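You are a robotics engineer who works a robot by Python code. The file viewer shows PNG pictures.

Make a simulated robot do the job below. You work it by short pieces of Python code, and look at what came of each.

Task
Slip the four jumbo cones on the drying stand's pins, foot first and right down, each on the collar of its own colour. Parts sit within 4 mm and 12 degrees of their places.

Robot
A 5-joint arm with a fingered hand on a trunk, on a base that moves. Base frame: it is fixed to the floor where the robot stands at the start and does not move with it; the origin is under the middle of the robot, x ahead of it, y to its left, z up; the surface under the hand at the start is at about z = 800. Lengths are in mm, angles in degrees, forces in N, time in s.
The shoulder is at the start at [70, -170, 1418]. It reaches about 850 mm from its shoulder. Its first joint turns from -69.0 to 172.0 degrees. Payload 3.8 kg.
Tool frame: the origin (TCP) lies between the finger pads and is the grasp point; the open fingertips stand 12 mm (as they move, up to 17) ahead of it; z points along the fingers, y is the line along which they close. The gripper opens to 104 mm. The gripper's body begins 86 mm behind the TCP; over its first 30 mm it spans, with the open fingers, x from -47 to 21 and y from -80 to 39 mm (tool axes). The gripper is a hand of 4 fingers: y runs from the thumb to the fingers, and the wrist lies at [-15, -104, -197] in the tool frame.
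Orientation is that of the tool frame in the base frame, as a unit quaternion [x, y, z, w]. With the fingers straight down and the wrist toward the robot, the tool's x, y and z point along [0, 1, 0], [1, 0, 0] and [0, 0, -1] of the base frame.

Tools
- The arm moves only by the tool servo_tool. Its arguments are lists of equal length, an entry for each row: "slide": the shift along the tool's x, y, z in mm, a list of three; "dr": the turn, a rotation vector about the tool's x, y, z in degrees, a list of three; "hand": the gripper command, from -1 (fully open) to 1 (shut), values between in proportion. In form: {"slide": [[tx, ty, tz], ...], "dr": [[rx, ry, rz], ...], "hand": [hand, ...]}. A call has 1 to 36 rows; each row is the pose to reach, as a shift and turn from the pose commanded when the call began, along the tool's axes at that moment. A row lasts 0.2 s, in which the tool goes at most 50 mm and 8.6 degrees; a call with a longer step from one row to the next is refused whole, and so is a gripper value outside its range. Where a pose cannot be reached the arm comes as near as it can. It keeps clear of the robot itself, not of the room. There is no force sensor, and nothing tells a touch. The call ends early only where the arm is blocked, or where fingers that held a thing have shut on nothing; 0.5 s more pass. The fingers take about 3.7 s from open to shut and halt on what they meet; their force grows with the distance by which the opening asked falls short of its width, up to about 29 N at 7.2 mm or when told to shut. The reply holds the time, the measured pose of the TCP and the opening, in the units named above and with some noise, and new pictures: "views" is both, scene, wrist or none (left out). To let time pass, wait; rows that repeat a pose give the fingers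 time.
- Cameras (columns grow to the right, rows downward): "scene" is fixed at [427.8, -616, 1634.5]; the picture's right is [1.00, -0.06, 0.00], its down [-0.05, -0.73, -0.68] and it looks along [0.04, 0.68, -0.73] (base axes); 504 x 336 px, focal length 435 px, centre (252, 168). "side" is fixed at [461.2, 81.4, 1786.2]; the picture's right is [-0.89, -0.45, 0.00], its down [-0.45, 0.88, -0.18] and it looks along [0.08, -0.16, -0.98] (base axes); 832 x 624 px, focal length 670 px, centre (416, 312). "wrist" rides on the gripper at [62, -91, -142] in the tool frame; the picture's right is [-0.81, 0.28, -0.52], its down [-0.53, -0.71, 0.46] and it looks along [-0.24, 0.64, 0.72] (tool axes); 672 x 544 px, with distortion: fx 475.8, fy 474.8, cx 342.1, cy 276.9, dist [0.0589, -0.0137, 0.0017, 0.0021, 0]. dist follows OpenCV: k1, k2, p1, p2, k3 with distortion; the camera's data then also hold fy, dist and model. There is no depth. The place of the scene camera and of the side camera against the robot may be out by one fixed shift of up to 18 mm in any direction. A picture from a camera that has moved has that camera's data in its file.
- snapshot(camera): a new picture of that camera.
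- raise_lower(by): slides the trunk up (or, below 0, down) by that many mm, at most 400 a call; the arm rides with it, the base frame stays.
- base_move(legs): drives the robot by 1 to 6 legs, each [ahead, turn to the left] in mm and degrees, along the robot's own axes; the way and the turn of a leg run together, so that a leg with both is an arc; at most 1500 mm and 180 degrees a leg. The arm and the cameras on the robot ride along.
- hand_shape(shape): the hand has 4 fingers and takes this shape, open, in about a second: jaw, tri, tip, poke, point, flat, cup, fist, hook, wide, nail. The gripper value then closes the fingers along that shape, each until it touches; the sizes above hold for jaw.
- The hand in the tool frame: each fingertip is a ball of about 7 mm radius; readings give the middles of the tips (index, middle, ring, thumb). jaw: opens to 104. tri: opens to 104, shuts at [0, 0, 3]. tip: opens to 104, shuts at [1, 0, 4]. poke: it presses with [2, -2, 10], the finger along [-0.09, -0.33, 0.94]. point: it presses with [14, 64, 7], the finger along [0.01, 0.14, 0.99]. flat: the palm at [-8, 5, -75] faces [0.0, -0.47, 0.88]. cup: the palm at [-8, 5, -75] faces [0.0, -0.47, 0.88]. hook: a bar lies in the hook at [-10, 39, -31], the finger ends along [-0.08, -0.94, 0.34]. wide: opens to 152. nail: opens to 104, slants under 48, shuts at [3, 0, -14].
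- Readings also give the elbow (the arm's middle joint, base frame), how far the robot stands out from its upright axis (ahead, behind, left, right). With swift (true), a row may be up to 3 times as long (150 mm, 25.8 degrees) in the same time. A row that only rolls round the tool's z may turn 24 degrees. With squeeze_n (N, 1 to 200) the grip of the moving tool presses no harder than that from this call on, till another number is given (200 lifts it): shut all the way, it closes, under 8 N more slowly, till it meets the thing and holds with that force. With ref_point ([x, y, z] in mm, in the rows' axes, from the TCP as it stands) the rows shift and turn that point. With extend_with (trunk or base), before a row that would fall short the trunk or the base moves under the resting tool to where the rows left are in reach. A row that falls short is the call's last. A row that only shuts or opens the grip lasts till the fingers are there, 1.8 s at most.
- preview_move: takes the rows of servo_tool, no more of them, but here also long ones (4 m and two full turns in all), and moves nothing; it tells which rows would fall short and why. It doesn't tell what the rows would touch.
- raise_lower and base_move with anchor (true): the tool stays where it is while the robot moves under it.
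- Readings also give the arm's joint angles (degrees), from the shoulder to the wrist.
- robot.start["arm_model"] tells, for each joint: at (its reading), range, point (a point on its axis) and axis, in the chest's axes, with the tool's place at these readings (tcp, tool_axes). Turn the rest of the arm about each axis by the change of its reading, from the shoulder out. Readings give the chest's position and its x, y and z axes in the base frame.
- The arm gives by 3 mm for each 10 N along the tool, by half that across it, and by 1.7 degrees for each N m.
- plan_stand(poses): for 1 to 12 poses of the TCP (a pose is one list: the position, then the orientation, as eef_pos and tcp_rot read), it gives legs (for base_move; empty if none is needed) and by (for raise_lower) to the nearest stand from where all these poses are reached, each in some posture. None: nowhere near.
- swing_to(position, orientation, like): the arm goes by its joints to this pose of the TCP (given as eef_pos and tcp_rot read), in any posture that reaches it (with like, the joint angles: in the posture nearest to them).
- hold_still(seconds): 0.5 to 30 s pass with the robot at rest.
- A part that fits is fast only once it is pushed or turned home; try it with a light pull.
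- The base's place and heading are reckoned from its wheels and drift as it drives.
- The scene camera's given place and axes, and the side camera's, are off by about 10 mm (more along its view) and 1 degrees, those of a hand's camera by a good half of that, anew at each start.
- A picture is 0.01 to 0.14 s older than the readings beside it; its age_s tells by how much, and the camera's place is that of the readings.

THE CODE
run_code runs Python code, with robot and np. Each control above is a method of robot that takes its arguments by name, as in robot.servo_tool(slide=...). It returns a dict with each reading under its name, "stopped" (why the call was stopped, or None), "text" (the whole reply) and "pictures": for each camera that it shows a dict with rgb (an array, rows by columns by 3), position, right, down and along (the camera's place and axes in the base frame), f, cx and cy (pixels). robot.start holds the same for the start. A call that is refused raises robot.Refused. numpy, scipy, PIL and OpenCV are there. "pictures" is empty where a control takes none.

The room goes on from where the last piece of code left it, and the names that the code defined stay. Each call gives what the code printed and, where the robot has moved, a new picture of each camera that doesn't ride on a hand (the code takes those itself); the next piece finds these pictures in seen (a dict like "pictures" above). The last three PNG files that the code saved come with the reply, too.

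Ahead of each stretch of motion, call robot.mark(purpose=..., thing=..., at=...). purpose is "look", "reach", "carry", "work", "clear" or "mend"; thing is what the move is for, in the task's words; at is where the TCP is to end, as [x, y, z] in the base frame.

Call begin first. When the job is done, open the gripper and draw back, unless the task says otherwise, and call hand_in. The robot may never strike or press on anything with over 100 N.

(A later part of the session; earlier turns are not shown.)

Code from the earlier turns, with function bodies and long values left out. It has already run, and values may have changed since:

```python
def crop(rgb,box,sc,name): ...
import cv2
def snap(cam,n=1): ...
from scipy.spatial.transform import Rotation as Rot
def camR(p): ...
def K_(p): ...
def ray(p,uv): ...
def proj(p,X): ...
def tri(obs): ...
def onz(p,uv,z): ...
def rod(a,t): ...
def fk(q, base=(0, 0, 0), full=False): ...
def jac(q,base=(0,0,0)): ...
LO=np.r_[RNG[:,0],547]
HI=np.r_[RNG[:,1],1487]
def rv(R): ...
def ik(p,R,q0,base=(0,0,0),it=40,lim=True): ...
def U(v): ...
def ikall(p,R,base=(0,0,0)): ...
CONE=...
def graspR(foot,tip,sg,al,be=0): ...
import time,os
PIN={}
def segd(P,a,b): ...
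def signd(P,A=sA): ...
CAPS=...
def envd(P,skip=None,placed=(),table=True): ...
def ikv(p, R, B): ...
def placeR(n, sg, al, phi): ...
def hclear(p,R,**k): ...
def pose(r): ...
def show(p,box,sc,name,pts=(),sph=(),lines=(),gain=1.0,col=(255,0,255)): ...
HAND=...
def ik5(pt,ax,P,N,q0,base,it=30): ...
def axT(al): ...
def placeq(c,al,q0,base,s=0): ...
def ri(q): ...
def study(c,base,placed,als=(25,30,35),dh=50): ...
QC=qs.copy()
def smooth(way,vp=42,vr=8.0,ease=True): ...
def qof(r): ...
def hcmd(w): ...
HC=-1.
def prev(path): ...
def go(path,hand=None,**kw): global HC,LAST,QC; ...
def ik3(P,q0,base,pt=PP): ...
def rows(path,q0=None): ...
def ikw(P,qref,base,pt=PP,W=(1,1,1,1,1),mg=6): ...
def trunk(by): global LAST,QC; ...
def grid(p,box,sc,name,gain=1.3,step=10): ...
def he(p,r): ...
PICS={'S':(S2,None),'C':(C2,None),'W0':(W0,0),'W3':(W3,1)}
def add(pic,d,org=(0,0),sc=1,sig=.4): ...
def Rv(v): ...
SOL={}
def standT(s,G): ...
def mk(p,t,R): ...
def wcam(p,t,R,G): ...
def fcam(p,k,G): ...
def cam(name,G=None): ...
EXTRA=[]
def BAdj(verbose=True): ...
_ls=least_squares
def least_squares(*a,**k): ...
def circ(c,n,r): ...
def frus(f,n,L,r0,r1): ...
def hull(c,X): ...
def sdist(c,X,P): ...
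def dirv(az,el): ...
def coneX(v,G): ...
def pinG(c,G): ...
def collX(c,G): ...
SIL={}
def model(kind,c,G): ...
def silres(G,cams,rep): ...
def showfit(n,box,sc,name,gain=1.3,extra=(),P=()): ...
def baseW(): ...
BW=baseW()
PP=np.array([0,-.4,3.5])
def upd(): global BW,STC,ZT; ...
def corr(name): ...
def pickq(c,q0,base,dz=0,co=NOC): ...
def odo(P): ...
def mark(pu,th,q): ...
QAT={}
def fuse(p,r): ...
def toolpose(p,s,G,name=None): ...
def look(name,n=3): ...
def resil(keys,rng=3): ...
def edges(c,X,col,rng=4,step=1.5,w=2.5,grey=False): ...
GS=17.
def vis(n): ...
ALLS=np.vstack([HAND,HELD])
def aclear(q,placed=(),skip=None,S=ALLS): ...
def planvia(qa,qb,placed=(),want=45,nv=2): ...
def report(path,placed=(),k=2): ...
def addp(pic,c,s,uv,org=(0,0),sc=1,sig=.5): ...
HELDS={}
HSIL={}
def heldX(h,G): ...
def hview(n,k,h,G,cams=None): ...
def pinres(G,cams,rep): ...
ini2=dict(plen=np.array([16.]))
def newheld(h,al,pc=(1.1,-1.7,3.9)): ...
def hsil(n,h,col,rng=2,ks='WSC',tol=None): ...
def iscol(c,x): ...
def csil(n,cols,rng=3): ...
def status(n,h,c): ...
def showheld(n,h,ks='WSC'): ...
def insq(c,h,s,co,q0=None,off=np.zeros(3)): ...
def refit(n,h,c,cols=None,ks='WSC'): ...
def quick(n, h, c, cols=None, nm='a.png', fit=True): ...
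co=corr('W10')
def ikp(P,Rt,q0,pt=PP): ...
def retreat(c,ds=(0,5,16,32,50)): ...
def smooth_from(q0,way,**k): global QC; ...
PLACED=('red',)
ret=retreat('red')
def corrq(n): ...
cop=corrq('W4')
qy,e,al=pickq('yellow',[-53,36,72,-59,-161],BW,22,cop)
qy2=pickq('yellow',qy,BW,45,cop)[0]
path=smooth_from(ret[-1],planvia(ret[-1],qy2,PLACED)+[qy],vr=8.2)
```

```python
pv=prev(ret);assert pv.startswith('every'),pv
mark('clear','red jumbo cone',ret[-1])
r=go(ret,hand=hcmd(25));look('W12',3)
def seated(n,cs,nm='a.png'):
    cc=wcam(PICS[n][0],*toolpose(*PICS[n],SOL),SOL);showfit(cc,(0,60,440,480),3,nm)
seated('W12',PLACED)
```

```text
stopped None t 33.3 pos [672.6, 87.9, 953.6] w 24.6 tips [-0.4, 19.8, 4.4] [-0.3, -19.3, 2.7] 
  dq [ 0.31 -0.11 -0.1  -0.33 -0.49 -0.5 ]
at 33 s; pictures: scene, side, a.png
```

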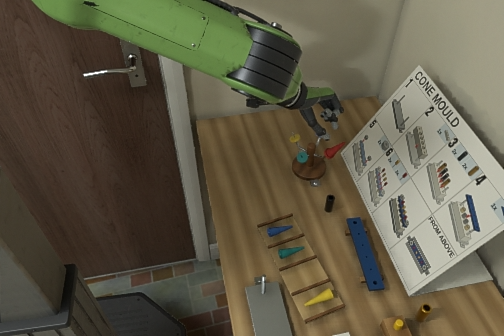

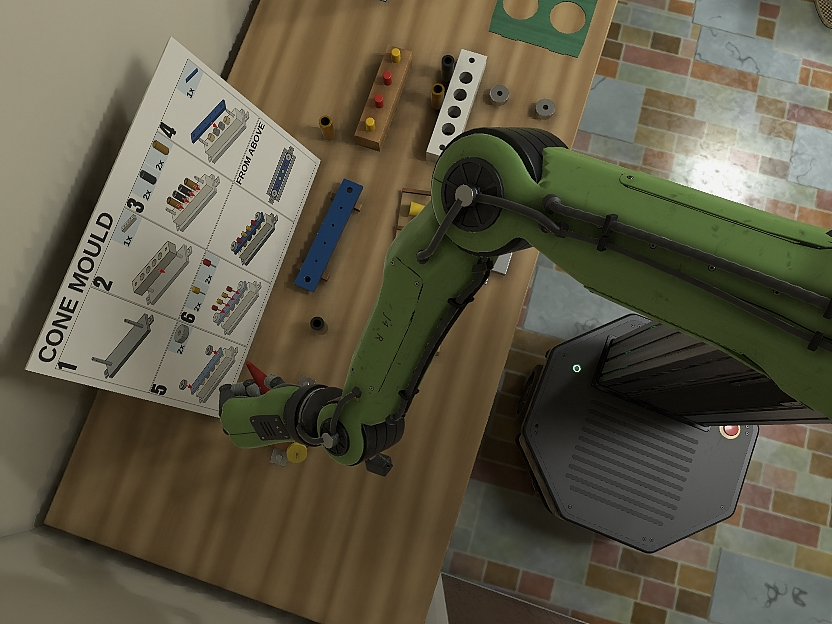

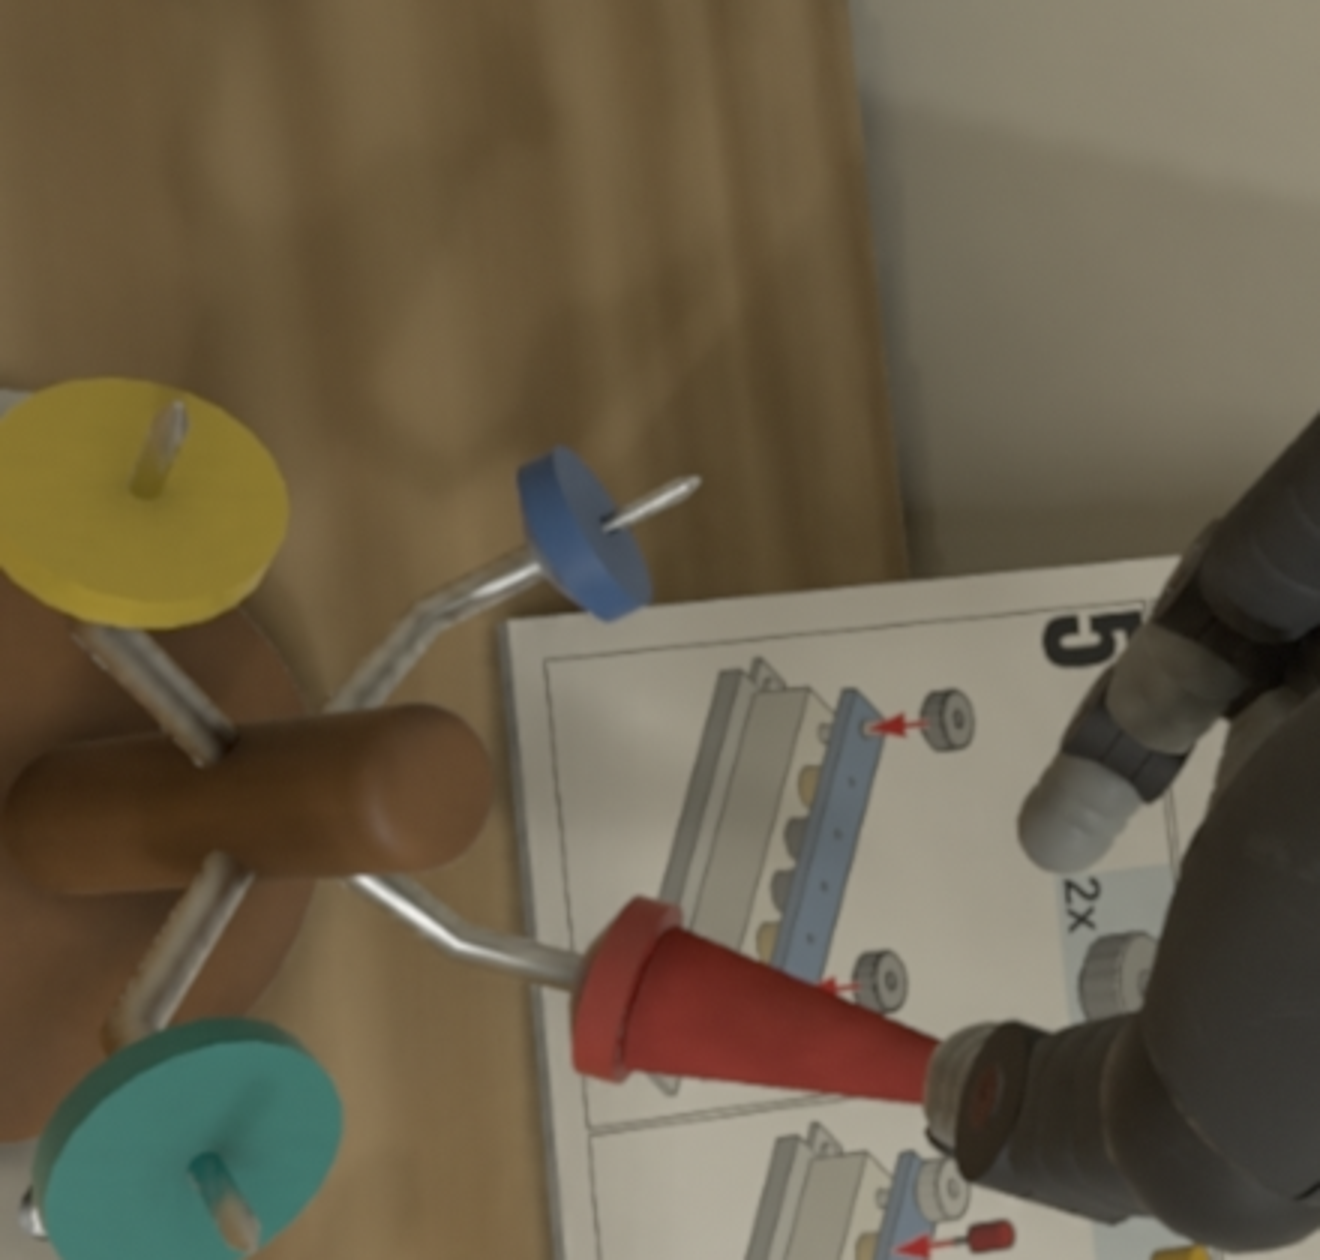

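```python
for n in ('W10','W11','W12'):PICS.pop(n)
pv=prev(path);assert pv.startswith('every'),pv
mark('reach','yellow jumbo cone',pickq('yellow',qy,BW,0,cop)[0])
r=go(path);look('W13',3)
def blob(img,uv,rad):
    u,v=np.round(uv).astype(int);x0,y0=u-rad,v-rad
    if x0<0 or y0<0 or u+rad>=img.shape[1] or v+rad>=img.shape[0]:return None
    g=img[y0:v+rad+1,x0:u+rad+1].sum(2);g=cv2.resize(g,None,fx=4,fy=4,interpolation=cv2.INTER_CUBIC);bg=np.percentile(g,70)
    n,lab,st,ce=cv2.connectedComponentsWithStats((g<bg*.72).astype(np.uint8));best=None
    for i in range(1,n):
        x,y,w,h,a=st[i]
        if x==0 or y==0 or x+w==g.shape[1] or y+h==g.shape[0] or a<100:continue
        c=np.array([x+w/2,y+h/2])/4+[x0,y0]
        if np.linalg.norm(c-uv)<5:best=c
    return best
def autof(n):
    c=cam(n);out={}
    for k,r_ in dict(h1=5,h2=2,h3=2,h4=2,h5=2,h6=5,w1=5,w6=5,nut1=4,nut2=4).items():
        d=SOL[k]-c['position']
        if U(d)@c['along']<.7:continue
        b=blob(c['avg'],proj(c,SOL[k])[0],int(r_*476/(d@c['along'])+5))
        if b is not None:out[k]=b
    return out
def localfit(n,cones,feats=None,pri=1.):
    SOL['n'+n]=np.zeros(6);F=autof(n) if feats is None else feats
    for rg,tol in ((5,4),(2,1)):
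        S={x:edges(cam(n),model('cone',x,SOL),x,rng=rg,w=3,step=2) for x in cones};S={x:P[np.abs(sdist(cam(n),model('cone',x,SOL),P))<tol] for x,P in S.items() if len(P)}
        def f(v):
            SOL['n'+n]=v;cc=cam(n);return np.concatenate([v/[.4,.4,.4,.1,.1,.1]/pri]+[(proj(cc,SOL[k])[0]-uv)/.7 for k,uv in F.items()]+[np.arcsinh(sdist(cc,model('cone',x,SOL),P)/.5)*2/np.sqrt(len(P)/6) for x,P in S.items() if len(P)>4])
        s=_ls(f,SOL['n'+n]);SOL['n'+n]=s.x
    print('local',s.x,{k:(proj(cam(n),SOL[k])[0]-uv).round(1).tolist() for k,uv in F.items()},{k:len(P) for k,P in S.items()})
    t,R=toolpose(*PICS[n],SOL,n);f_,tt=CONE[cones[0]];print('pinch - grip point',t+R@PP-(f_+U(tt-f_)*GS),'corr',corrq(n)[0])
    showfit(cam(n),(0,0,672,544),2,'a.png',extra=[model('cone',x,SOL) for x in cones],P=[uv for uv in F.values()])
localfit('W13',['yellow'])
```

```text
stopped None t 40.0 pos [590.7, -253.8, 839.3] w 24.6 tips [-0.4, 19.8, 4.4] [-0.3, -19.3, 2.7] 
  dq [ 0.04 -0.08  0.13 -0.32 -0.19 -0.5 ]
local [-0.35  0.65 -0.37  0.02 -0.08  0.  ] {'h1': [-0.2, -0.6], 'h2': [-0.2, -0.5], 'w6': [-0.3, -0.3], 'nut1': [-0.2, -0.0]} {'yellow': 60}
pinch - grip point [-1.3  -0.75 21.03] corr [-1.26  1.9  -1.24]
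at 40 s; pictures: scene, side, a.png
```

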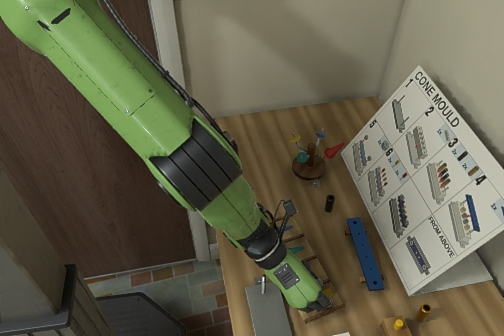

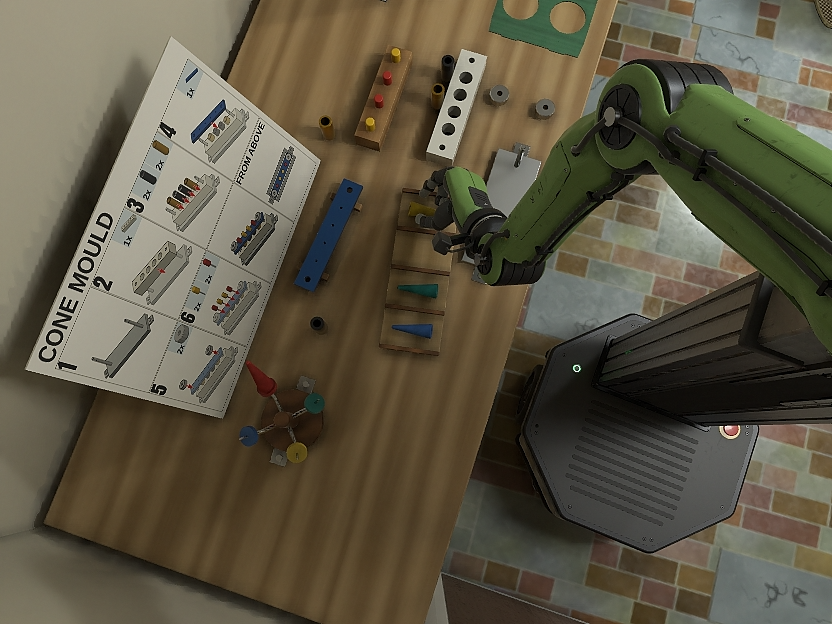

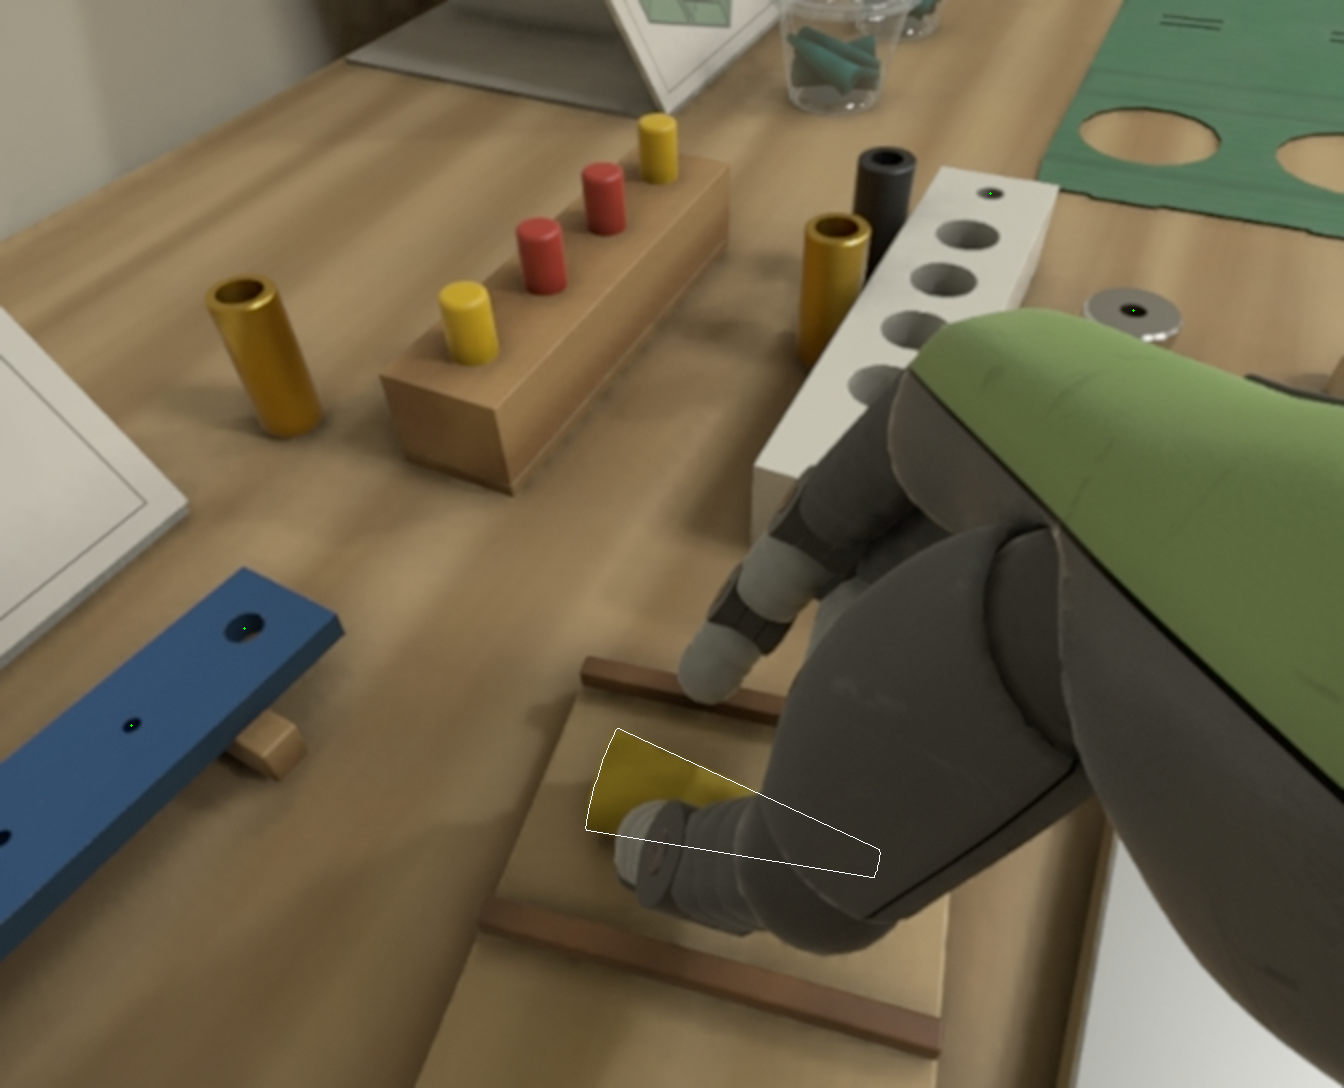

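```python
st,_=tri([(cam('S'),np.array((984,486))/2),(cam('C'),np.array([240,220])+np.array((238,556))/10)]);print('stud top',st,_)
CAPS[0]=((st[0],st[1],800),tuple(st),5)
PP=np.array([0,-1.,3.5])
cop=corrq('W13');path=[pickq('yellow',QC,BW,dz,cop)[0] for dz in (17,10,4,0.9)]
print([round(aclear(q,S=HAND)) for q in path]);p,R=fk(path[-1],BW);print((envd(p+HAND[:,:3]@R.T)-HAND[:,3]).round())
if aclear(path[-1],S=HAND)>4:
    r=go(path+[path[-1]],hand=[HC]*4+[1]);look('W14',3)
    t,R=toolpose(*PICS['W14'],SOL)
    showfit(cam('W14'),(240,280,440,480),5,'a.png',extra=[model('cone','yellow',SOL)],gain=1.4)
```

```text
stud top [ 487.38 -203.    881.35] [0.2, 0.2]
[18, 13, 9, 6]
[ 20.  23.  53.  19.  24.  22.  20.  39.  38.  40.  19.   6.  30.  56.  23.  44.  44. 109. 110.  93.]
stopped None t 42.4 pos [592.3, -252.4, 818.7] w 10.1 tips [0.5, 12.9, 4.7] [0.5, -14.5, 3.2] 
  dq [-0.08 -0.02  0.07 -0.19  0.21 -0.5 ]
at 42 s; pictures: scene, side, a.png
```

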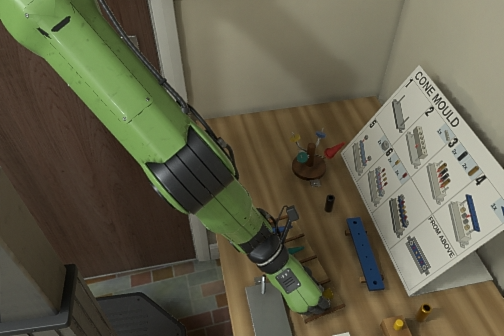

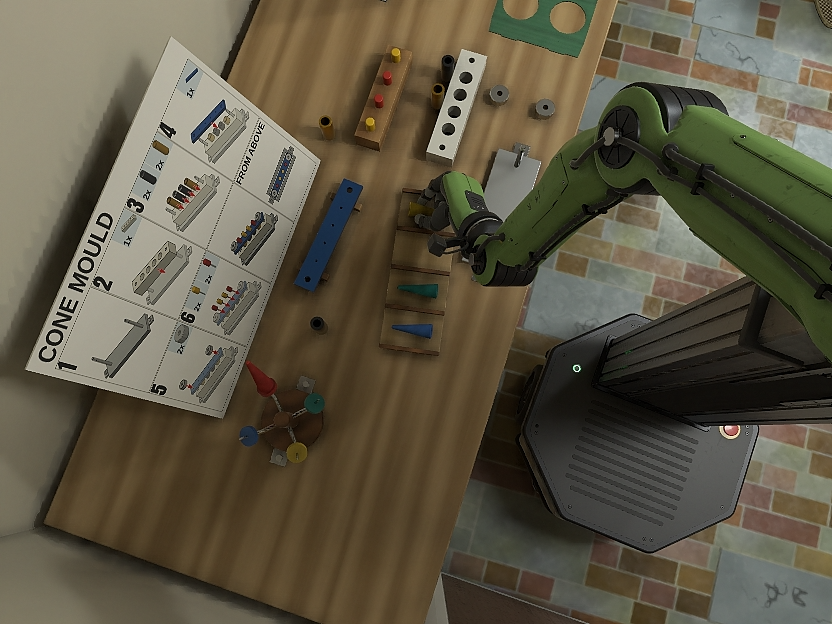

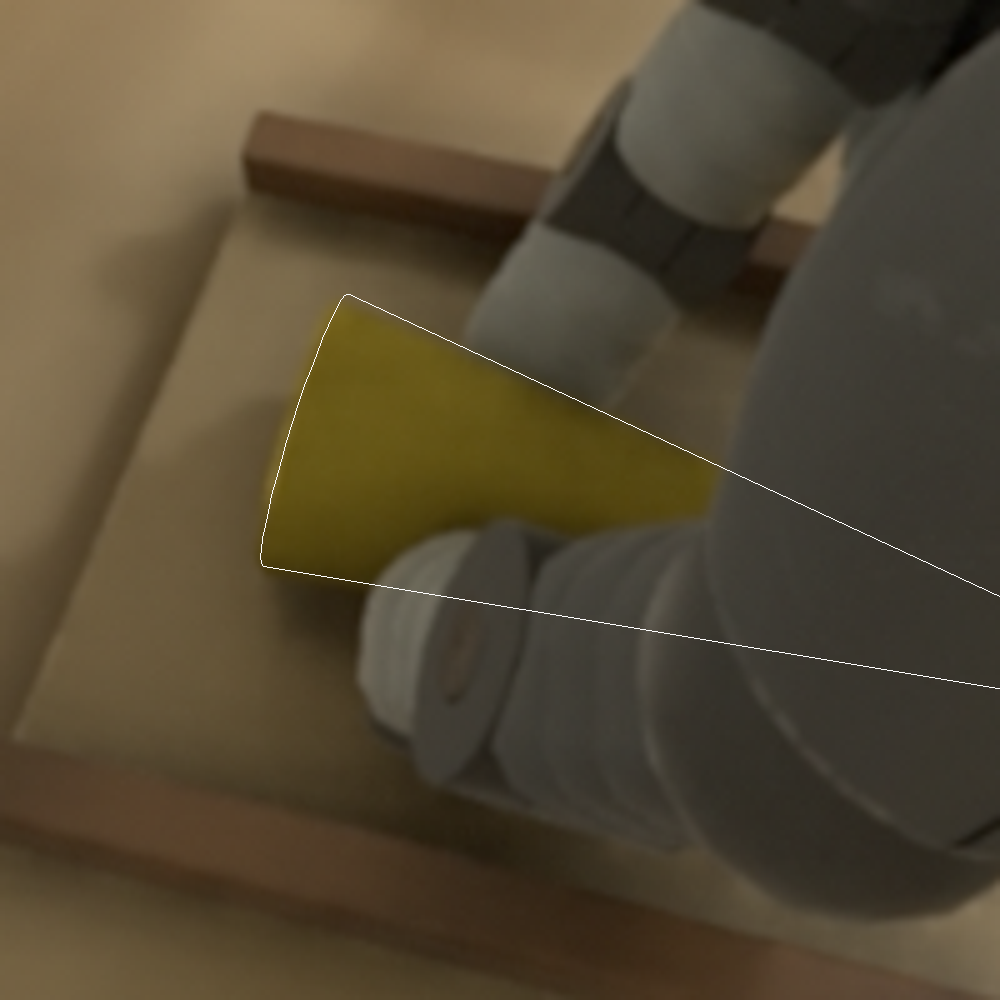

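```python
def heldfrom(h,n,c):
    t,R=toolpose(*PICS[n],SOL);v=SOL['cone'+c];f=R.T@(v[:3]-t);a=R.T@dirv(*v[3:])
    v=np.r_[f,np.degrees(np.arctan2(a[1],a[0]))%360,np.degrees(np.arcsin(a[2]))];HELDS[h]=(v,np.array([.4,-1.6,4.3]));ini2[h]=v.copy();SOL[h]=v.copy();print(h,v)
heldfrom('hyellow','W14','yellow')
co=(np.array([0,1.8,-1.3]),np.eye(3))
q0_=np.array([-38,54,69,17,-43,QC[5]]);qe=insq('yellow','hyellow',0,co,q0_);qb=insq('yellow','hyellow',48,co,qe);qc=insq('yellow','hyellow',25,co,qe)
print(ri(qe),aclear(qe,PLACED,'yellow',HAND))
lift=[pickq('yellow',QC,BW,dz,cop)[0] for dz in (6,17,32)]
path=lift+smooth_from(lift[-1],planvia(lift[-1],qb,PLACED),vr=8,vp=36,ease=False)+[insq('yellow','hyellow',s,co,qe) for s in (37,29,25)];print(len(path));report(path,PLACED,1)
print(prev(path))
```

```text
hyellow [ 14.34  -1.33  11.48 179.82 -24.97]
[-38, 53, 69, 17, -43, 1448] 19.67419099202943
27
[-49, 35, 67, -56, -163] [607, -225, 825] clr 9 stand px 
[-52, 36, 70, -57, -161] [607, -225, 835] clr 18 stand px 
[-55, 37, 75, -60, -158] [607, -225, 850] clr 30 stand px 
[-56, 40, 76, -58, -150] [625, -201, 864] clr 42 stand px 
[-57, 43, 78, -56, -141] [641, -176, 876] clr 54 stand px 
[-58, 46, 79, -53, -133] [655, -151, 887] clr 64 stand px 
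[-59, 49, 80, -49, -124] [666, -125, 897] clr 67 stand px 
[-60, 52, 80, -44, -116] [674, -95, 904] clr 68 stand px 
[-60, 55, 80, -36, -111] [677, -63, 905] clr 66 stand px [349, 924]
[-61, 58, 77, -25, -107] [679, -37, 904] clr 54 stand px [360, 790]
[-61, 60, 74, -14, -105] [679, -15, 905] clr 44 stand px [357, 693]
[-61, 61, 70, -3, -103] [676, 3, 909] clr 41 stand px [348, 615]
[-61, 63, 66, 9, -101] [672, 18, 918] clr 45 stand px [334, 549]
[-62, 65, 62, 22, -100] [667, 30, 930] clr 47 stand px [315, 489]
[-62, 66, 58, 34, -97] [660, 38, 947] clr 41 stand px [291, 435]
[-62, 68, 54, 46, -94] [653, 42, 968] clr 47 stand px [264, 388]
[-62, 68, 51, 53, -88] [651, 42, 980] clr 54 stand px [251, 370]
[-61, 68, 53, 52, -80] [647, 53, 974] clr 46 stand px [258, 365]
[-59, 68, 56, 48, -72] [637, 74, 967] clr 41 stand px [256, 350]
[-57, 68, 60, 44, -64] [624, 97, 960] clr 37 stand px [243, 335]
[-54, 67, 64, 39, -56] [610, 122, 954] clr 33 stand px [218, 325]
[-52, 67, 68, 33, -49] [596, 145, 949] clr 38 stand px [178, 326]
[-49, 66, 72, 27, -41] [581, 168, 946] clr 22 stand px [121, 343]
[-47, 66, 77, 20, -34] [567, 187, 945] clr 21 stand px [50, 383]
[-45, 62, 75, 18, -36] [571, 184, 935] clr 10 stand px [83, 397]
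[-43, 60, 74, 18, -38] [574, 182, 928] clr 2 stand px [106, 407]
[-42, 59, 74, 17, -38] [576, 181, 925] clr -2 stand px [118, 412]
every row is in reach
at 42 s; pictures: scene, side
```

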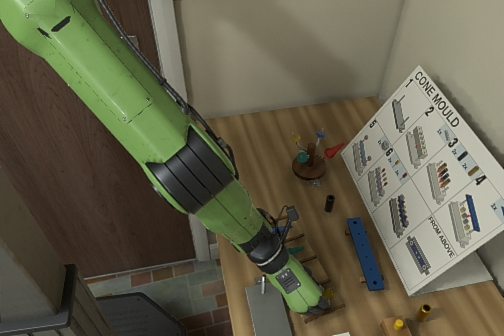

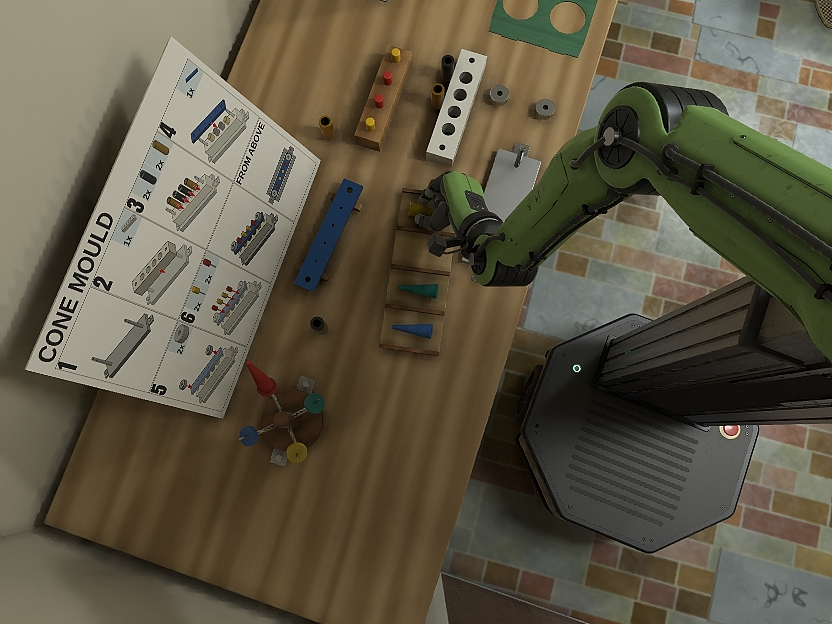

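```python
def planvia(qa,qb,placed=(),want=42,S=ALLS):
    tt=np.linspace(0,1,26);ca,cb=aclear(qa,placed,S=S),aclear(qb,placed,S=S)
    need=np.minimum(want,np.minimum(ca-1+tt*120,cb-1+(1-tt)*120))
    def Qf(x,t):
        Q=qa+(qb-qa)*t[:,None];Q[:,:5]+=np.outer(np.sin(np.pi*t),x[:5])+np.outer(np.sin(2*np.pi*t),x[5:]);return Q
    def f(x):
        Q=Qf(x,tt);P=np.array([fk(q,BW)[0] for q in Q])
        return np.r_[x[:5]*.7,x[5:]*2,np.diff(P,axis=0).ravel()*.6,np.maximum(need-[aclear(q,placed,S=S) for q in Q],0)*3,np.maximum(LO[:5]+3-Q[:,:5],0).ravel()*10,np.maximum(Q[:,:5]-HI[:5]+3,0).ravel()*10]
    sols=[_ls(f,np.r_[x0,np.zeros(5)]+1e-3,max_nfev=20) for x0 in ([0,0,0,0,0],[0,0,15,0,0],[5,5,10,-10,0])];s=min(sols,key=lambda s:s.cost);print(s.x,[round(s.cost) for s in sols])
    return list(Qf(s.x,np.linspace(0,1,11))[1:])
qb=insq('yellow','hyellow',42,co,qe)
path=lift+smooth_from(lift[-1],planvia(lift[-1],qb,PLACED),vr=7.5,vp=34,ease=False)+[insq('yellow','hyellow',s,co,qe) for s in (33,26,23)];print(len(path));report(path,PLACED,1)
print(prev(path))
```

```text
[-12.74   4.21  13.31   5.08  -0.56   0.52   0.02  -1.64  -2.55  -0.69] [27582, 1670, 1978]
24
[-49, 35, 67, -56, -163] [607, -225, 825] clr 9 stand px 
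[-52, 36, 70, -57, -161] [607, -225, 835] clr 18 stand px 
[-55, 37, 75, -60, -158] [607, -225, 850] clr 30 stand px 
[-56, 40, 76, -55, -152] [616, -201, 855] clr 35 stand px 
[-58, 42, 78, -50, -145] [620, -177, 860] clr 41 stand px 
[-59, 44, 80, -46, -138] [621, -152, 864] clr 45 stand px 
[-60, 46, 82, -41, -131] [618, -127, 867] clr 46 stand px 
[-61, 48, 84, -36, -125] [611, -103, 870] clr 46 stand px 
[-62, 50, 85, -31, -118] [602, -80, 872] clr 46 stand px 
[-63, 51, 86, -26, -112] [591, -58, 874] clr 48 stand px [112, 807]
[-63, 53, 88, -22, -106] [579, -35, 876] clr 50 stand px [134, 722]
[-63, 54, 88, -17, -100] [566, -14, 879] clr 52 stand px [140, 662]
[-63, 56, 89, -12, -93] [555, 5, 882] clr 55 stand px [140, 622]
[-62, 57, 89, -8, -87] [544, 26, 886] clr 58 stand px [131, 588]
[-61, 58, 89, -3, -80] [536, 47, 891] clr 57 stand px [119, 565]
[-60, 59, 88, 1, -74] [531, 69, 896] clr 48 stand px [110, 546]
[-58, 60, 87, 5, -66] [529, 91, 902] clr 43 stand px [102, 529]
[-55, 61, 85, 9, -59] [533, 114, 909] clr 40 stand px [99, 506]
[-52, 62, 82, 13, -51] [542, 138, 918] clr 38 stand px [99, 474]
[-49, 63, 79, 16, -43] [554, 162, 928] clr 21 stand px [90, 436]
[-46, 64, 76, 19, -35] [569, 186, 940] clr 15 stand px [68, 391]
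[-44, 61, 75, 18, -37] [573, 183, 932] clr 6 stand px [94, 402]
[-43, 59, 74, 17, -38] [575, 181, 926] clr -1 stand px [115, 411]
[-42, 58, 73, 17, -39] [577, 180, 923] clr -4 stand px [124, 415]
every row is in reach
at 42 s; pictures: scene, side
```

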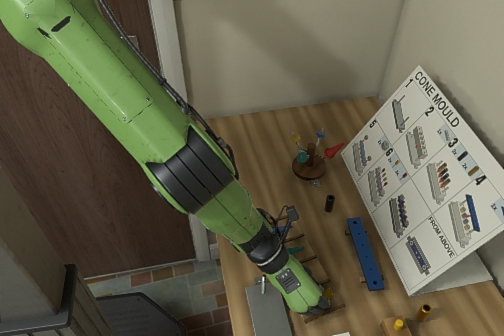

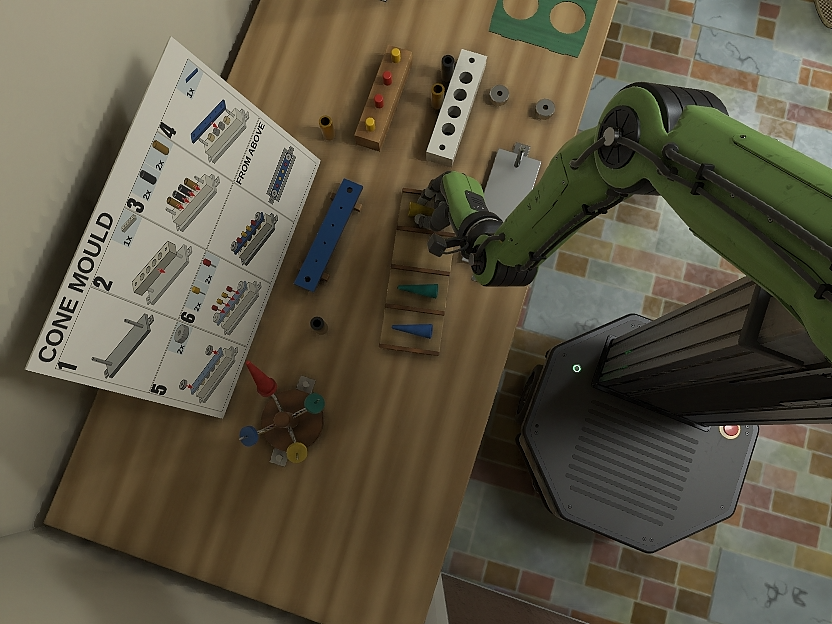

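```python
for n in ('W13','W14'):PICS.pop(n)
mark('carry','yellow jumbo cone',qe)
r=go(path);look('W15',4)
SOL['nW15']=np.zeros(6)
def showheld(n,h,ks='WSC'):
    for k,nm in zip(ks,'abc'):
        c,X=hview(n,k,h,SOL);u=proj(c,X).mean(0).astype(int);box=(0,144,440,544) if k=='W' else (u[0]-35,u[1]-35,u[0]+35,u[1]+35)
        showfit(c,box,3 if k=='W' else 10,nm+'.png',extra=[X]+[collX(x,SOL) for x in PIN if U(PIN[x][0]-c['position'])@c['along']>.7],P=np.vstack([HSIL.get((n,k,h),np.zeros((0,2)))]+([P for kk,P in SIL.items() if kk[0]==n] if k=='W' else [])))
showheld('W15','hyellow')
```

```text
stopped None t 47.7 pos [584.9, 153.7, 920.5] w 12.8 tips [1.8, 13.1, 4.8] [0.9, -14.7, 3.4] 
  dq [ 0.06  0.01 -0.09  0.19  0.11 -0.5 ]
at 48 s; pictures: scene, side, a.png, b.png, c.png
```

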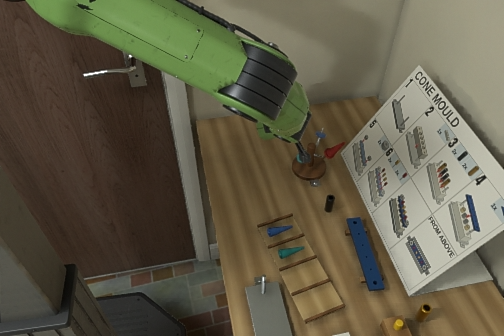

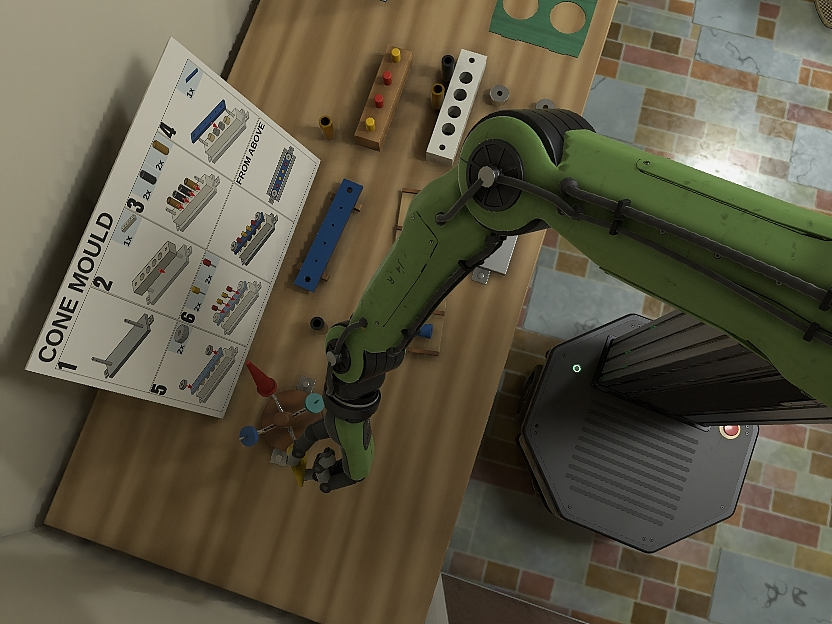

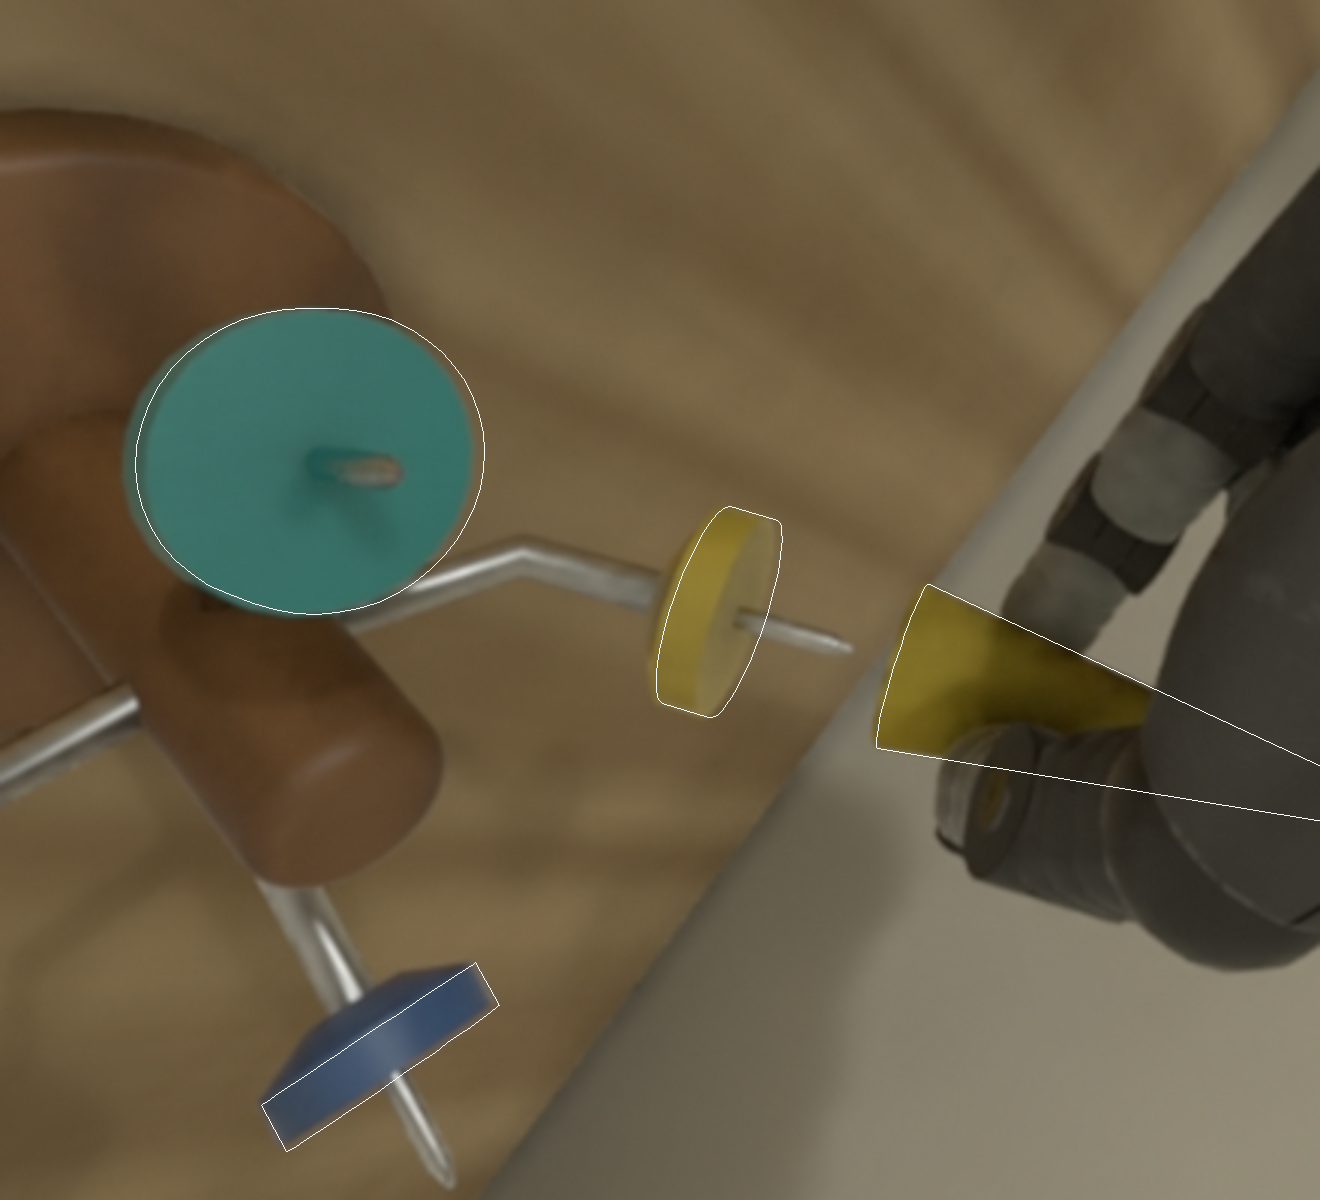

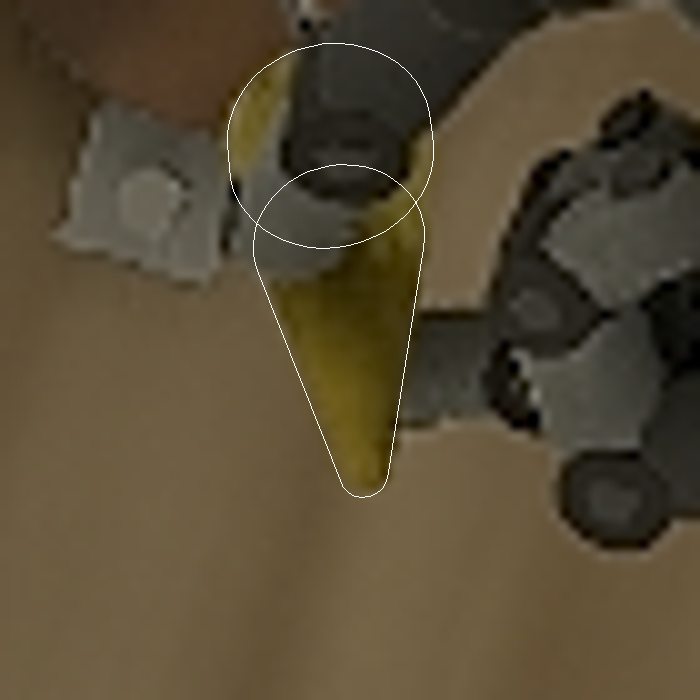

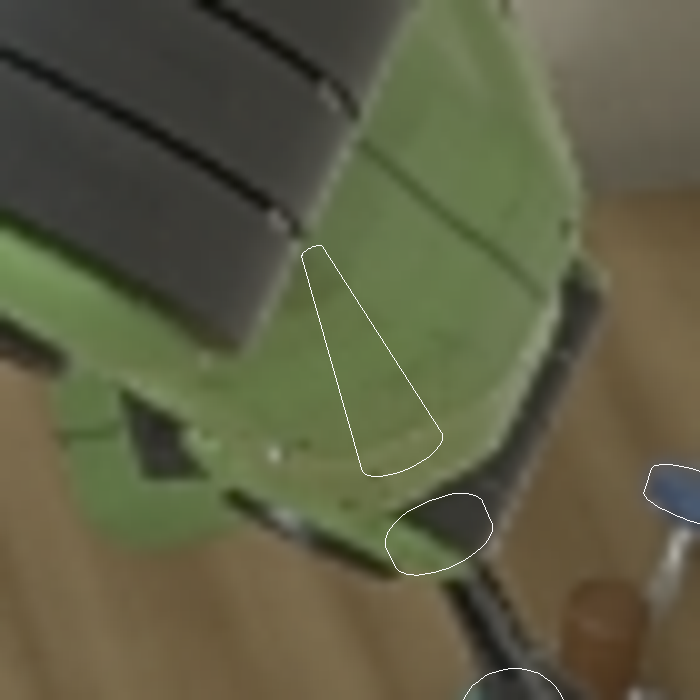

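```python
def collX(c,G):
    b,n=pinG(c,G);g=G['sgeo'];u=G['under'];return np.vstack([frus(b,-n,g[3],g[2],g[2]),circ(b-n*u[0],n,u[1])])
ini2['under']=np.array([10.,7.5]);SOL['under']=ini2['under'].copy()
EXTRA[2:]=[(lambda G,c,r:(G['under']-[10,7.5])/2,{})]
for c,s_,uv in (('yellow',0,(741,618)),('yellow',1,(851,650)),('blue',1,(451,1186)),('teal',0,(323,464)),('teal',1,(398,472))):addp('W15',c,s_,uv,(0,144),3,1.)
t0=time.time();refit('W15','hyellow','yellow',['yellow','teal','blue'],'WS');print(time.time()-t0,corr('W15')[0]);showheld('W15','hyellow','WS')
for k in ('dims','stand','sgeo','plen','under','he','hred'):print(k,SOL[k])
status('W9','hred','red')
```

```text
hyellow [ 15.04  -1.56  11.27 180.09 -25.66] [0.33 0.35 0.51 0.5  0.56] n [-0.2   0.07  0.27  0.   -0.03 -0.05] {'yellow': 32, 'teal': 147, 'blue': 87} {'W': 73, 'S': 49}
foot over collar 22.2, off depth 0.05 lateral 0.31; tilt depth -0.9 lateral -0.1
141.09847378730774 [ 0.15  2.1  -2.01]
dims [58.91 10.94  2.82]
stand [635.   143.61 885.91 -37.09]
sgeo [49.75 29.69 13.38  6.05]
plen [15.49]
under [10.05  5.22]
he [ 3.46 -2.26 -5.78 -0.35  0.2   0.68]
hred [ 16.28  -1.73  12.48 179.12 -26.18]
foot over collar 20.5, off depth 1.12 lateral 0.15; tilt depth -1.1 lateral 0.4
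at 48 s; pictures: a.png, b.png
```

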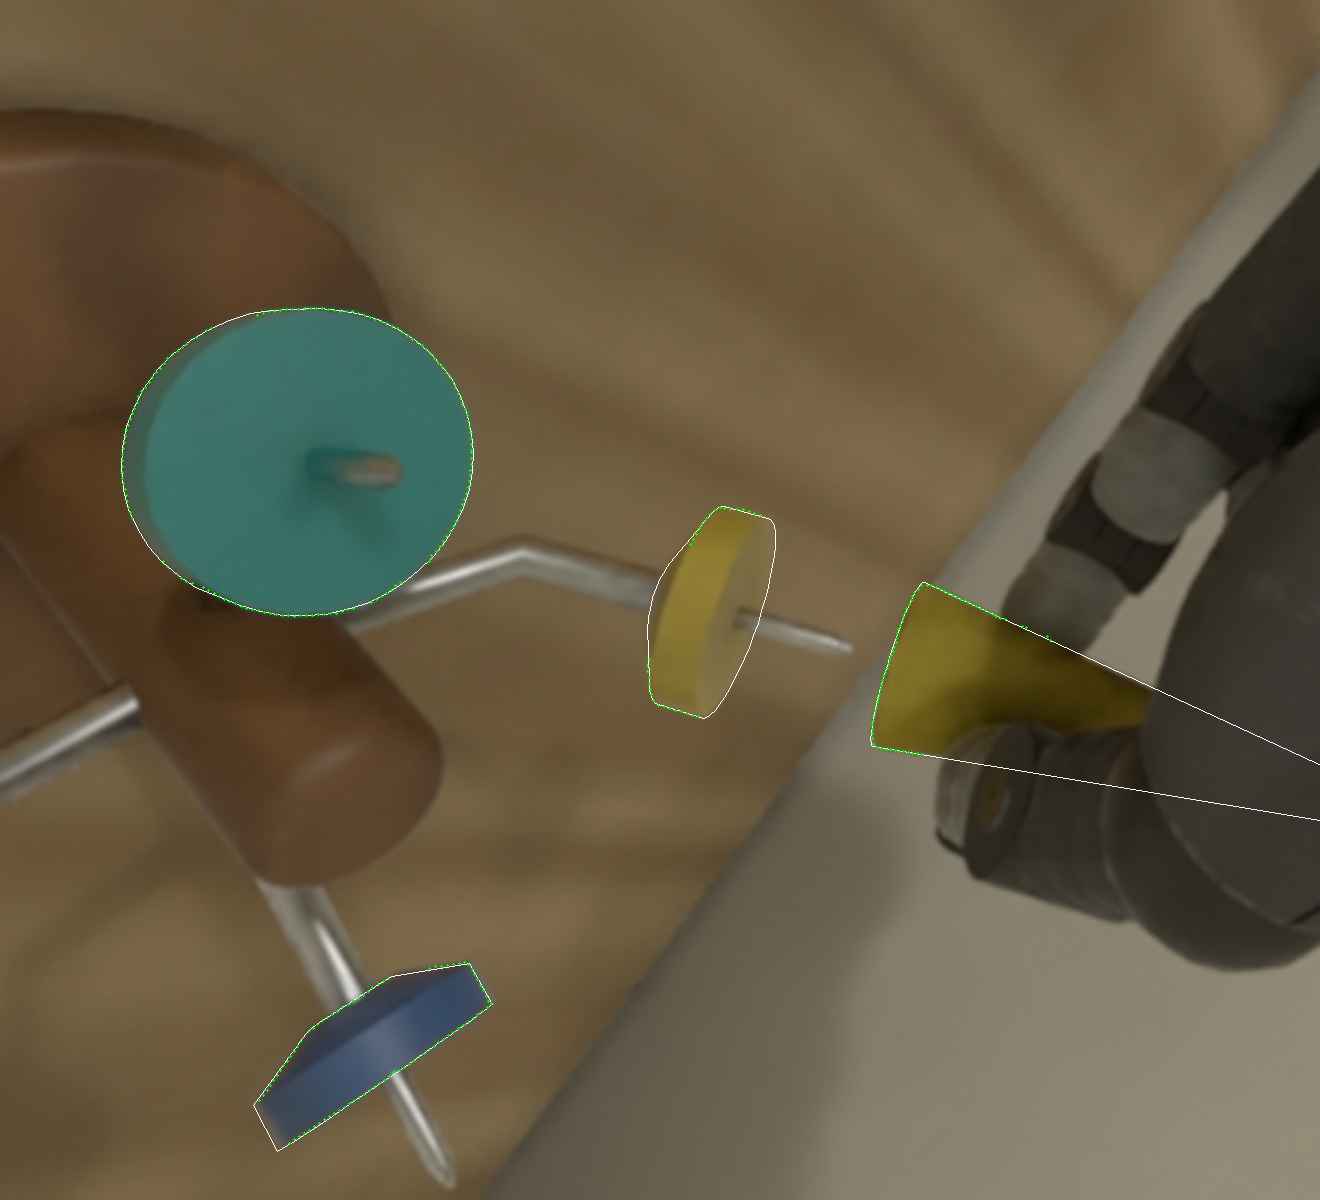

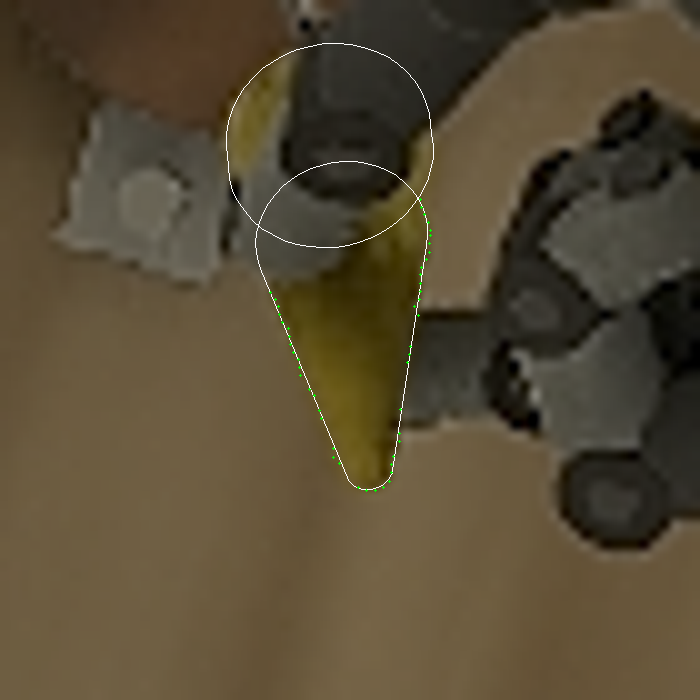

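```python
co=corr('W15');path=[insq('yellow','hyellow',s,co) for s in (19,16,13,10)]
r=go(path);look('W16',3);quick('W16','hyellow','yellow',['yellow','teal','blue'])
```

```text
stopped None t 48.8 pos [589.4, 150.0, 911.2] w 12.8 tips [1.8, 13.1, 4.8] [0.9, -14.7, 3.4] 
  dq [-0.08  0.13 -0.06  0.08  0.12 -0.5 ]
held edge misfit px: n 75 median 0.31 p90 0.83
foot over collar 10.4, off depth -0.51 lateral -0.09; tilt depth 0.1 lateral 0.1
at 49 s; pictures: scene, side, a.png
```

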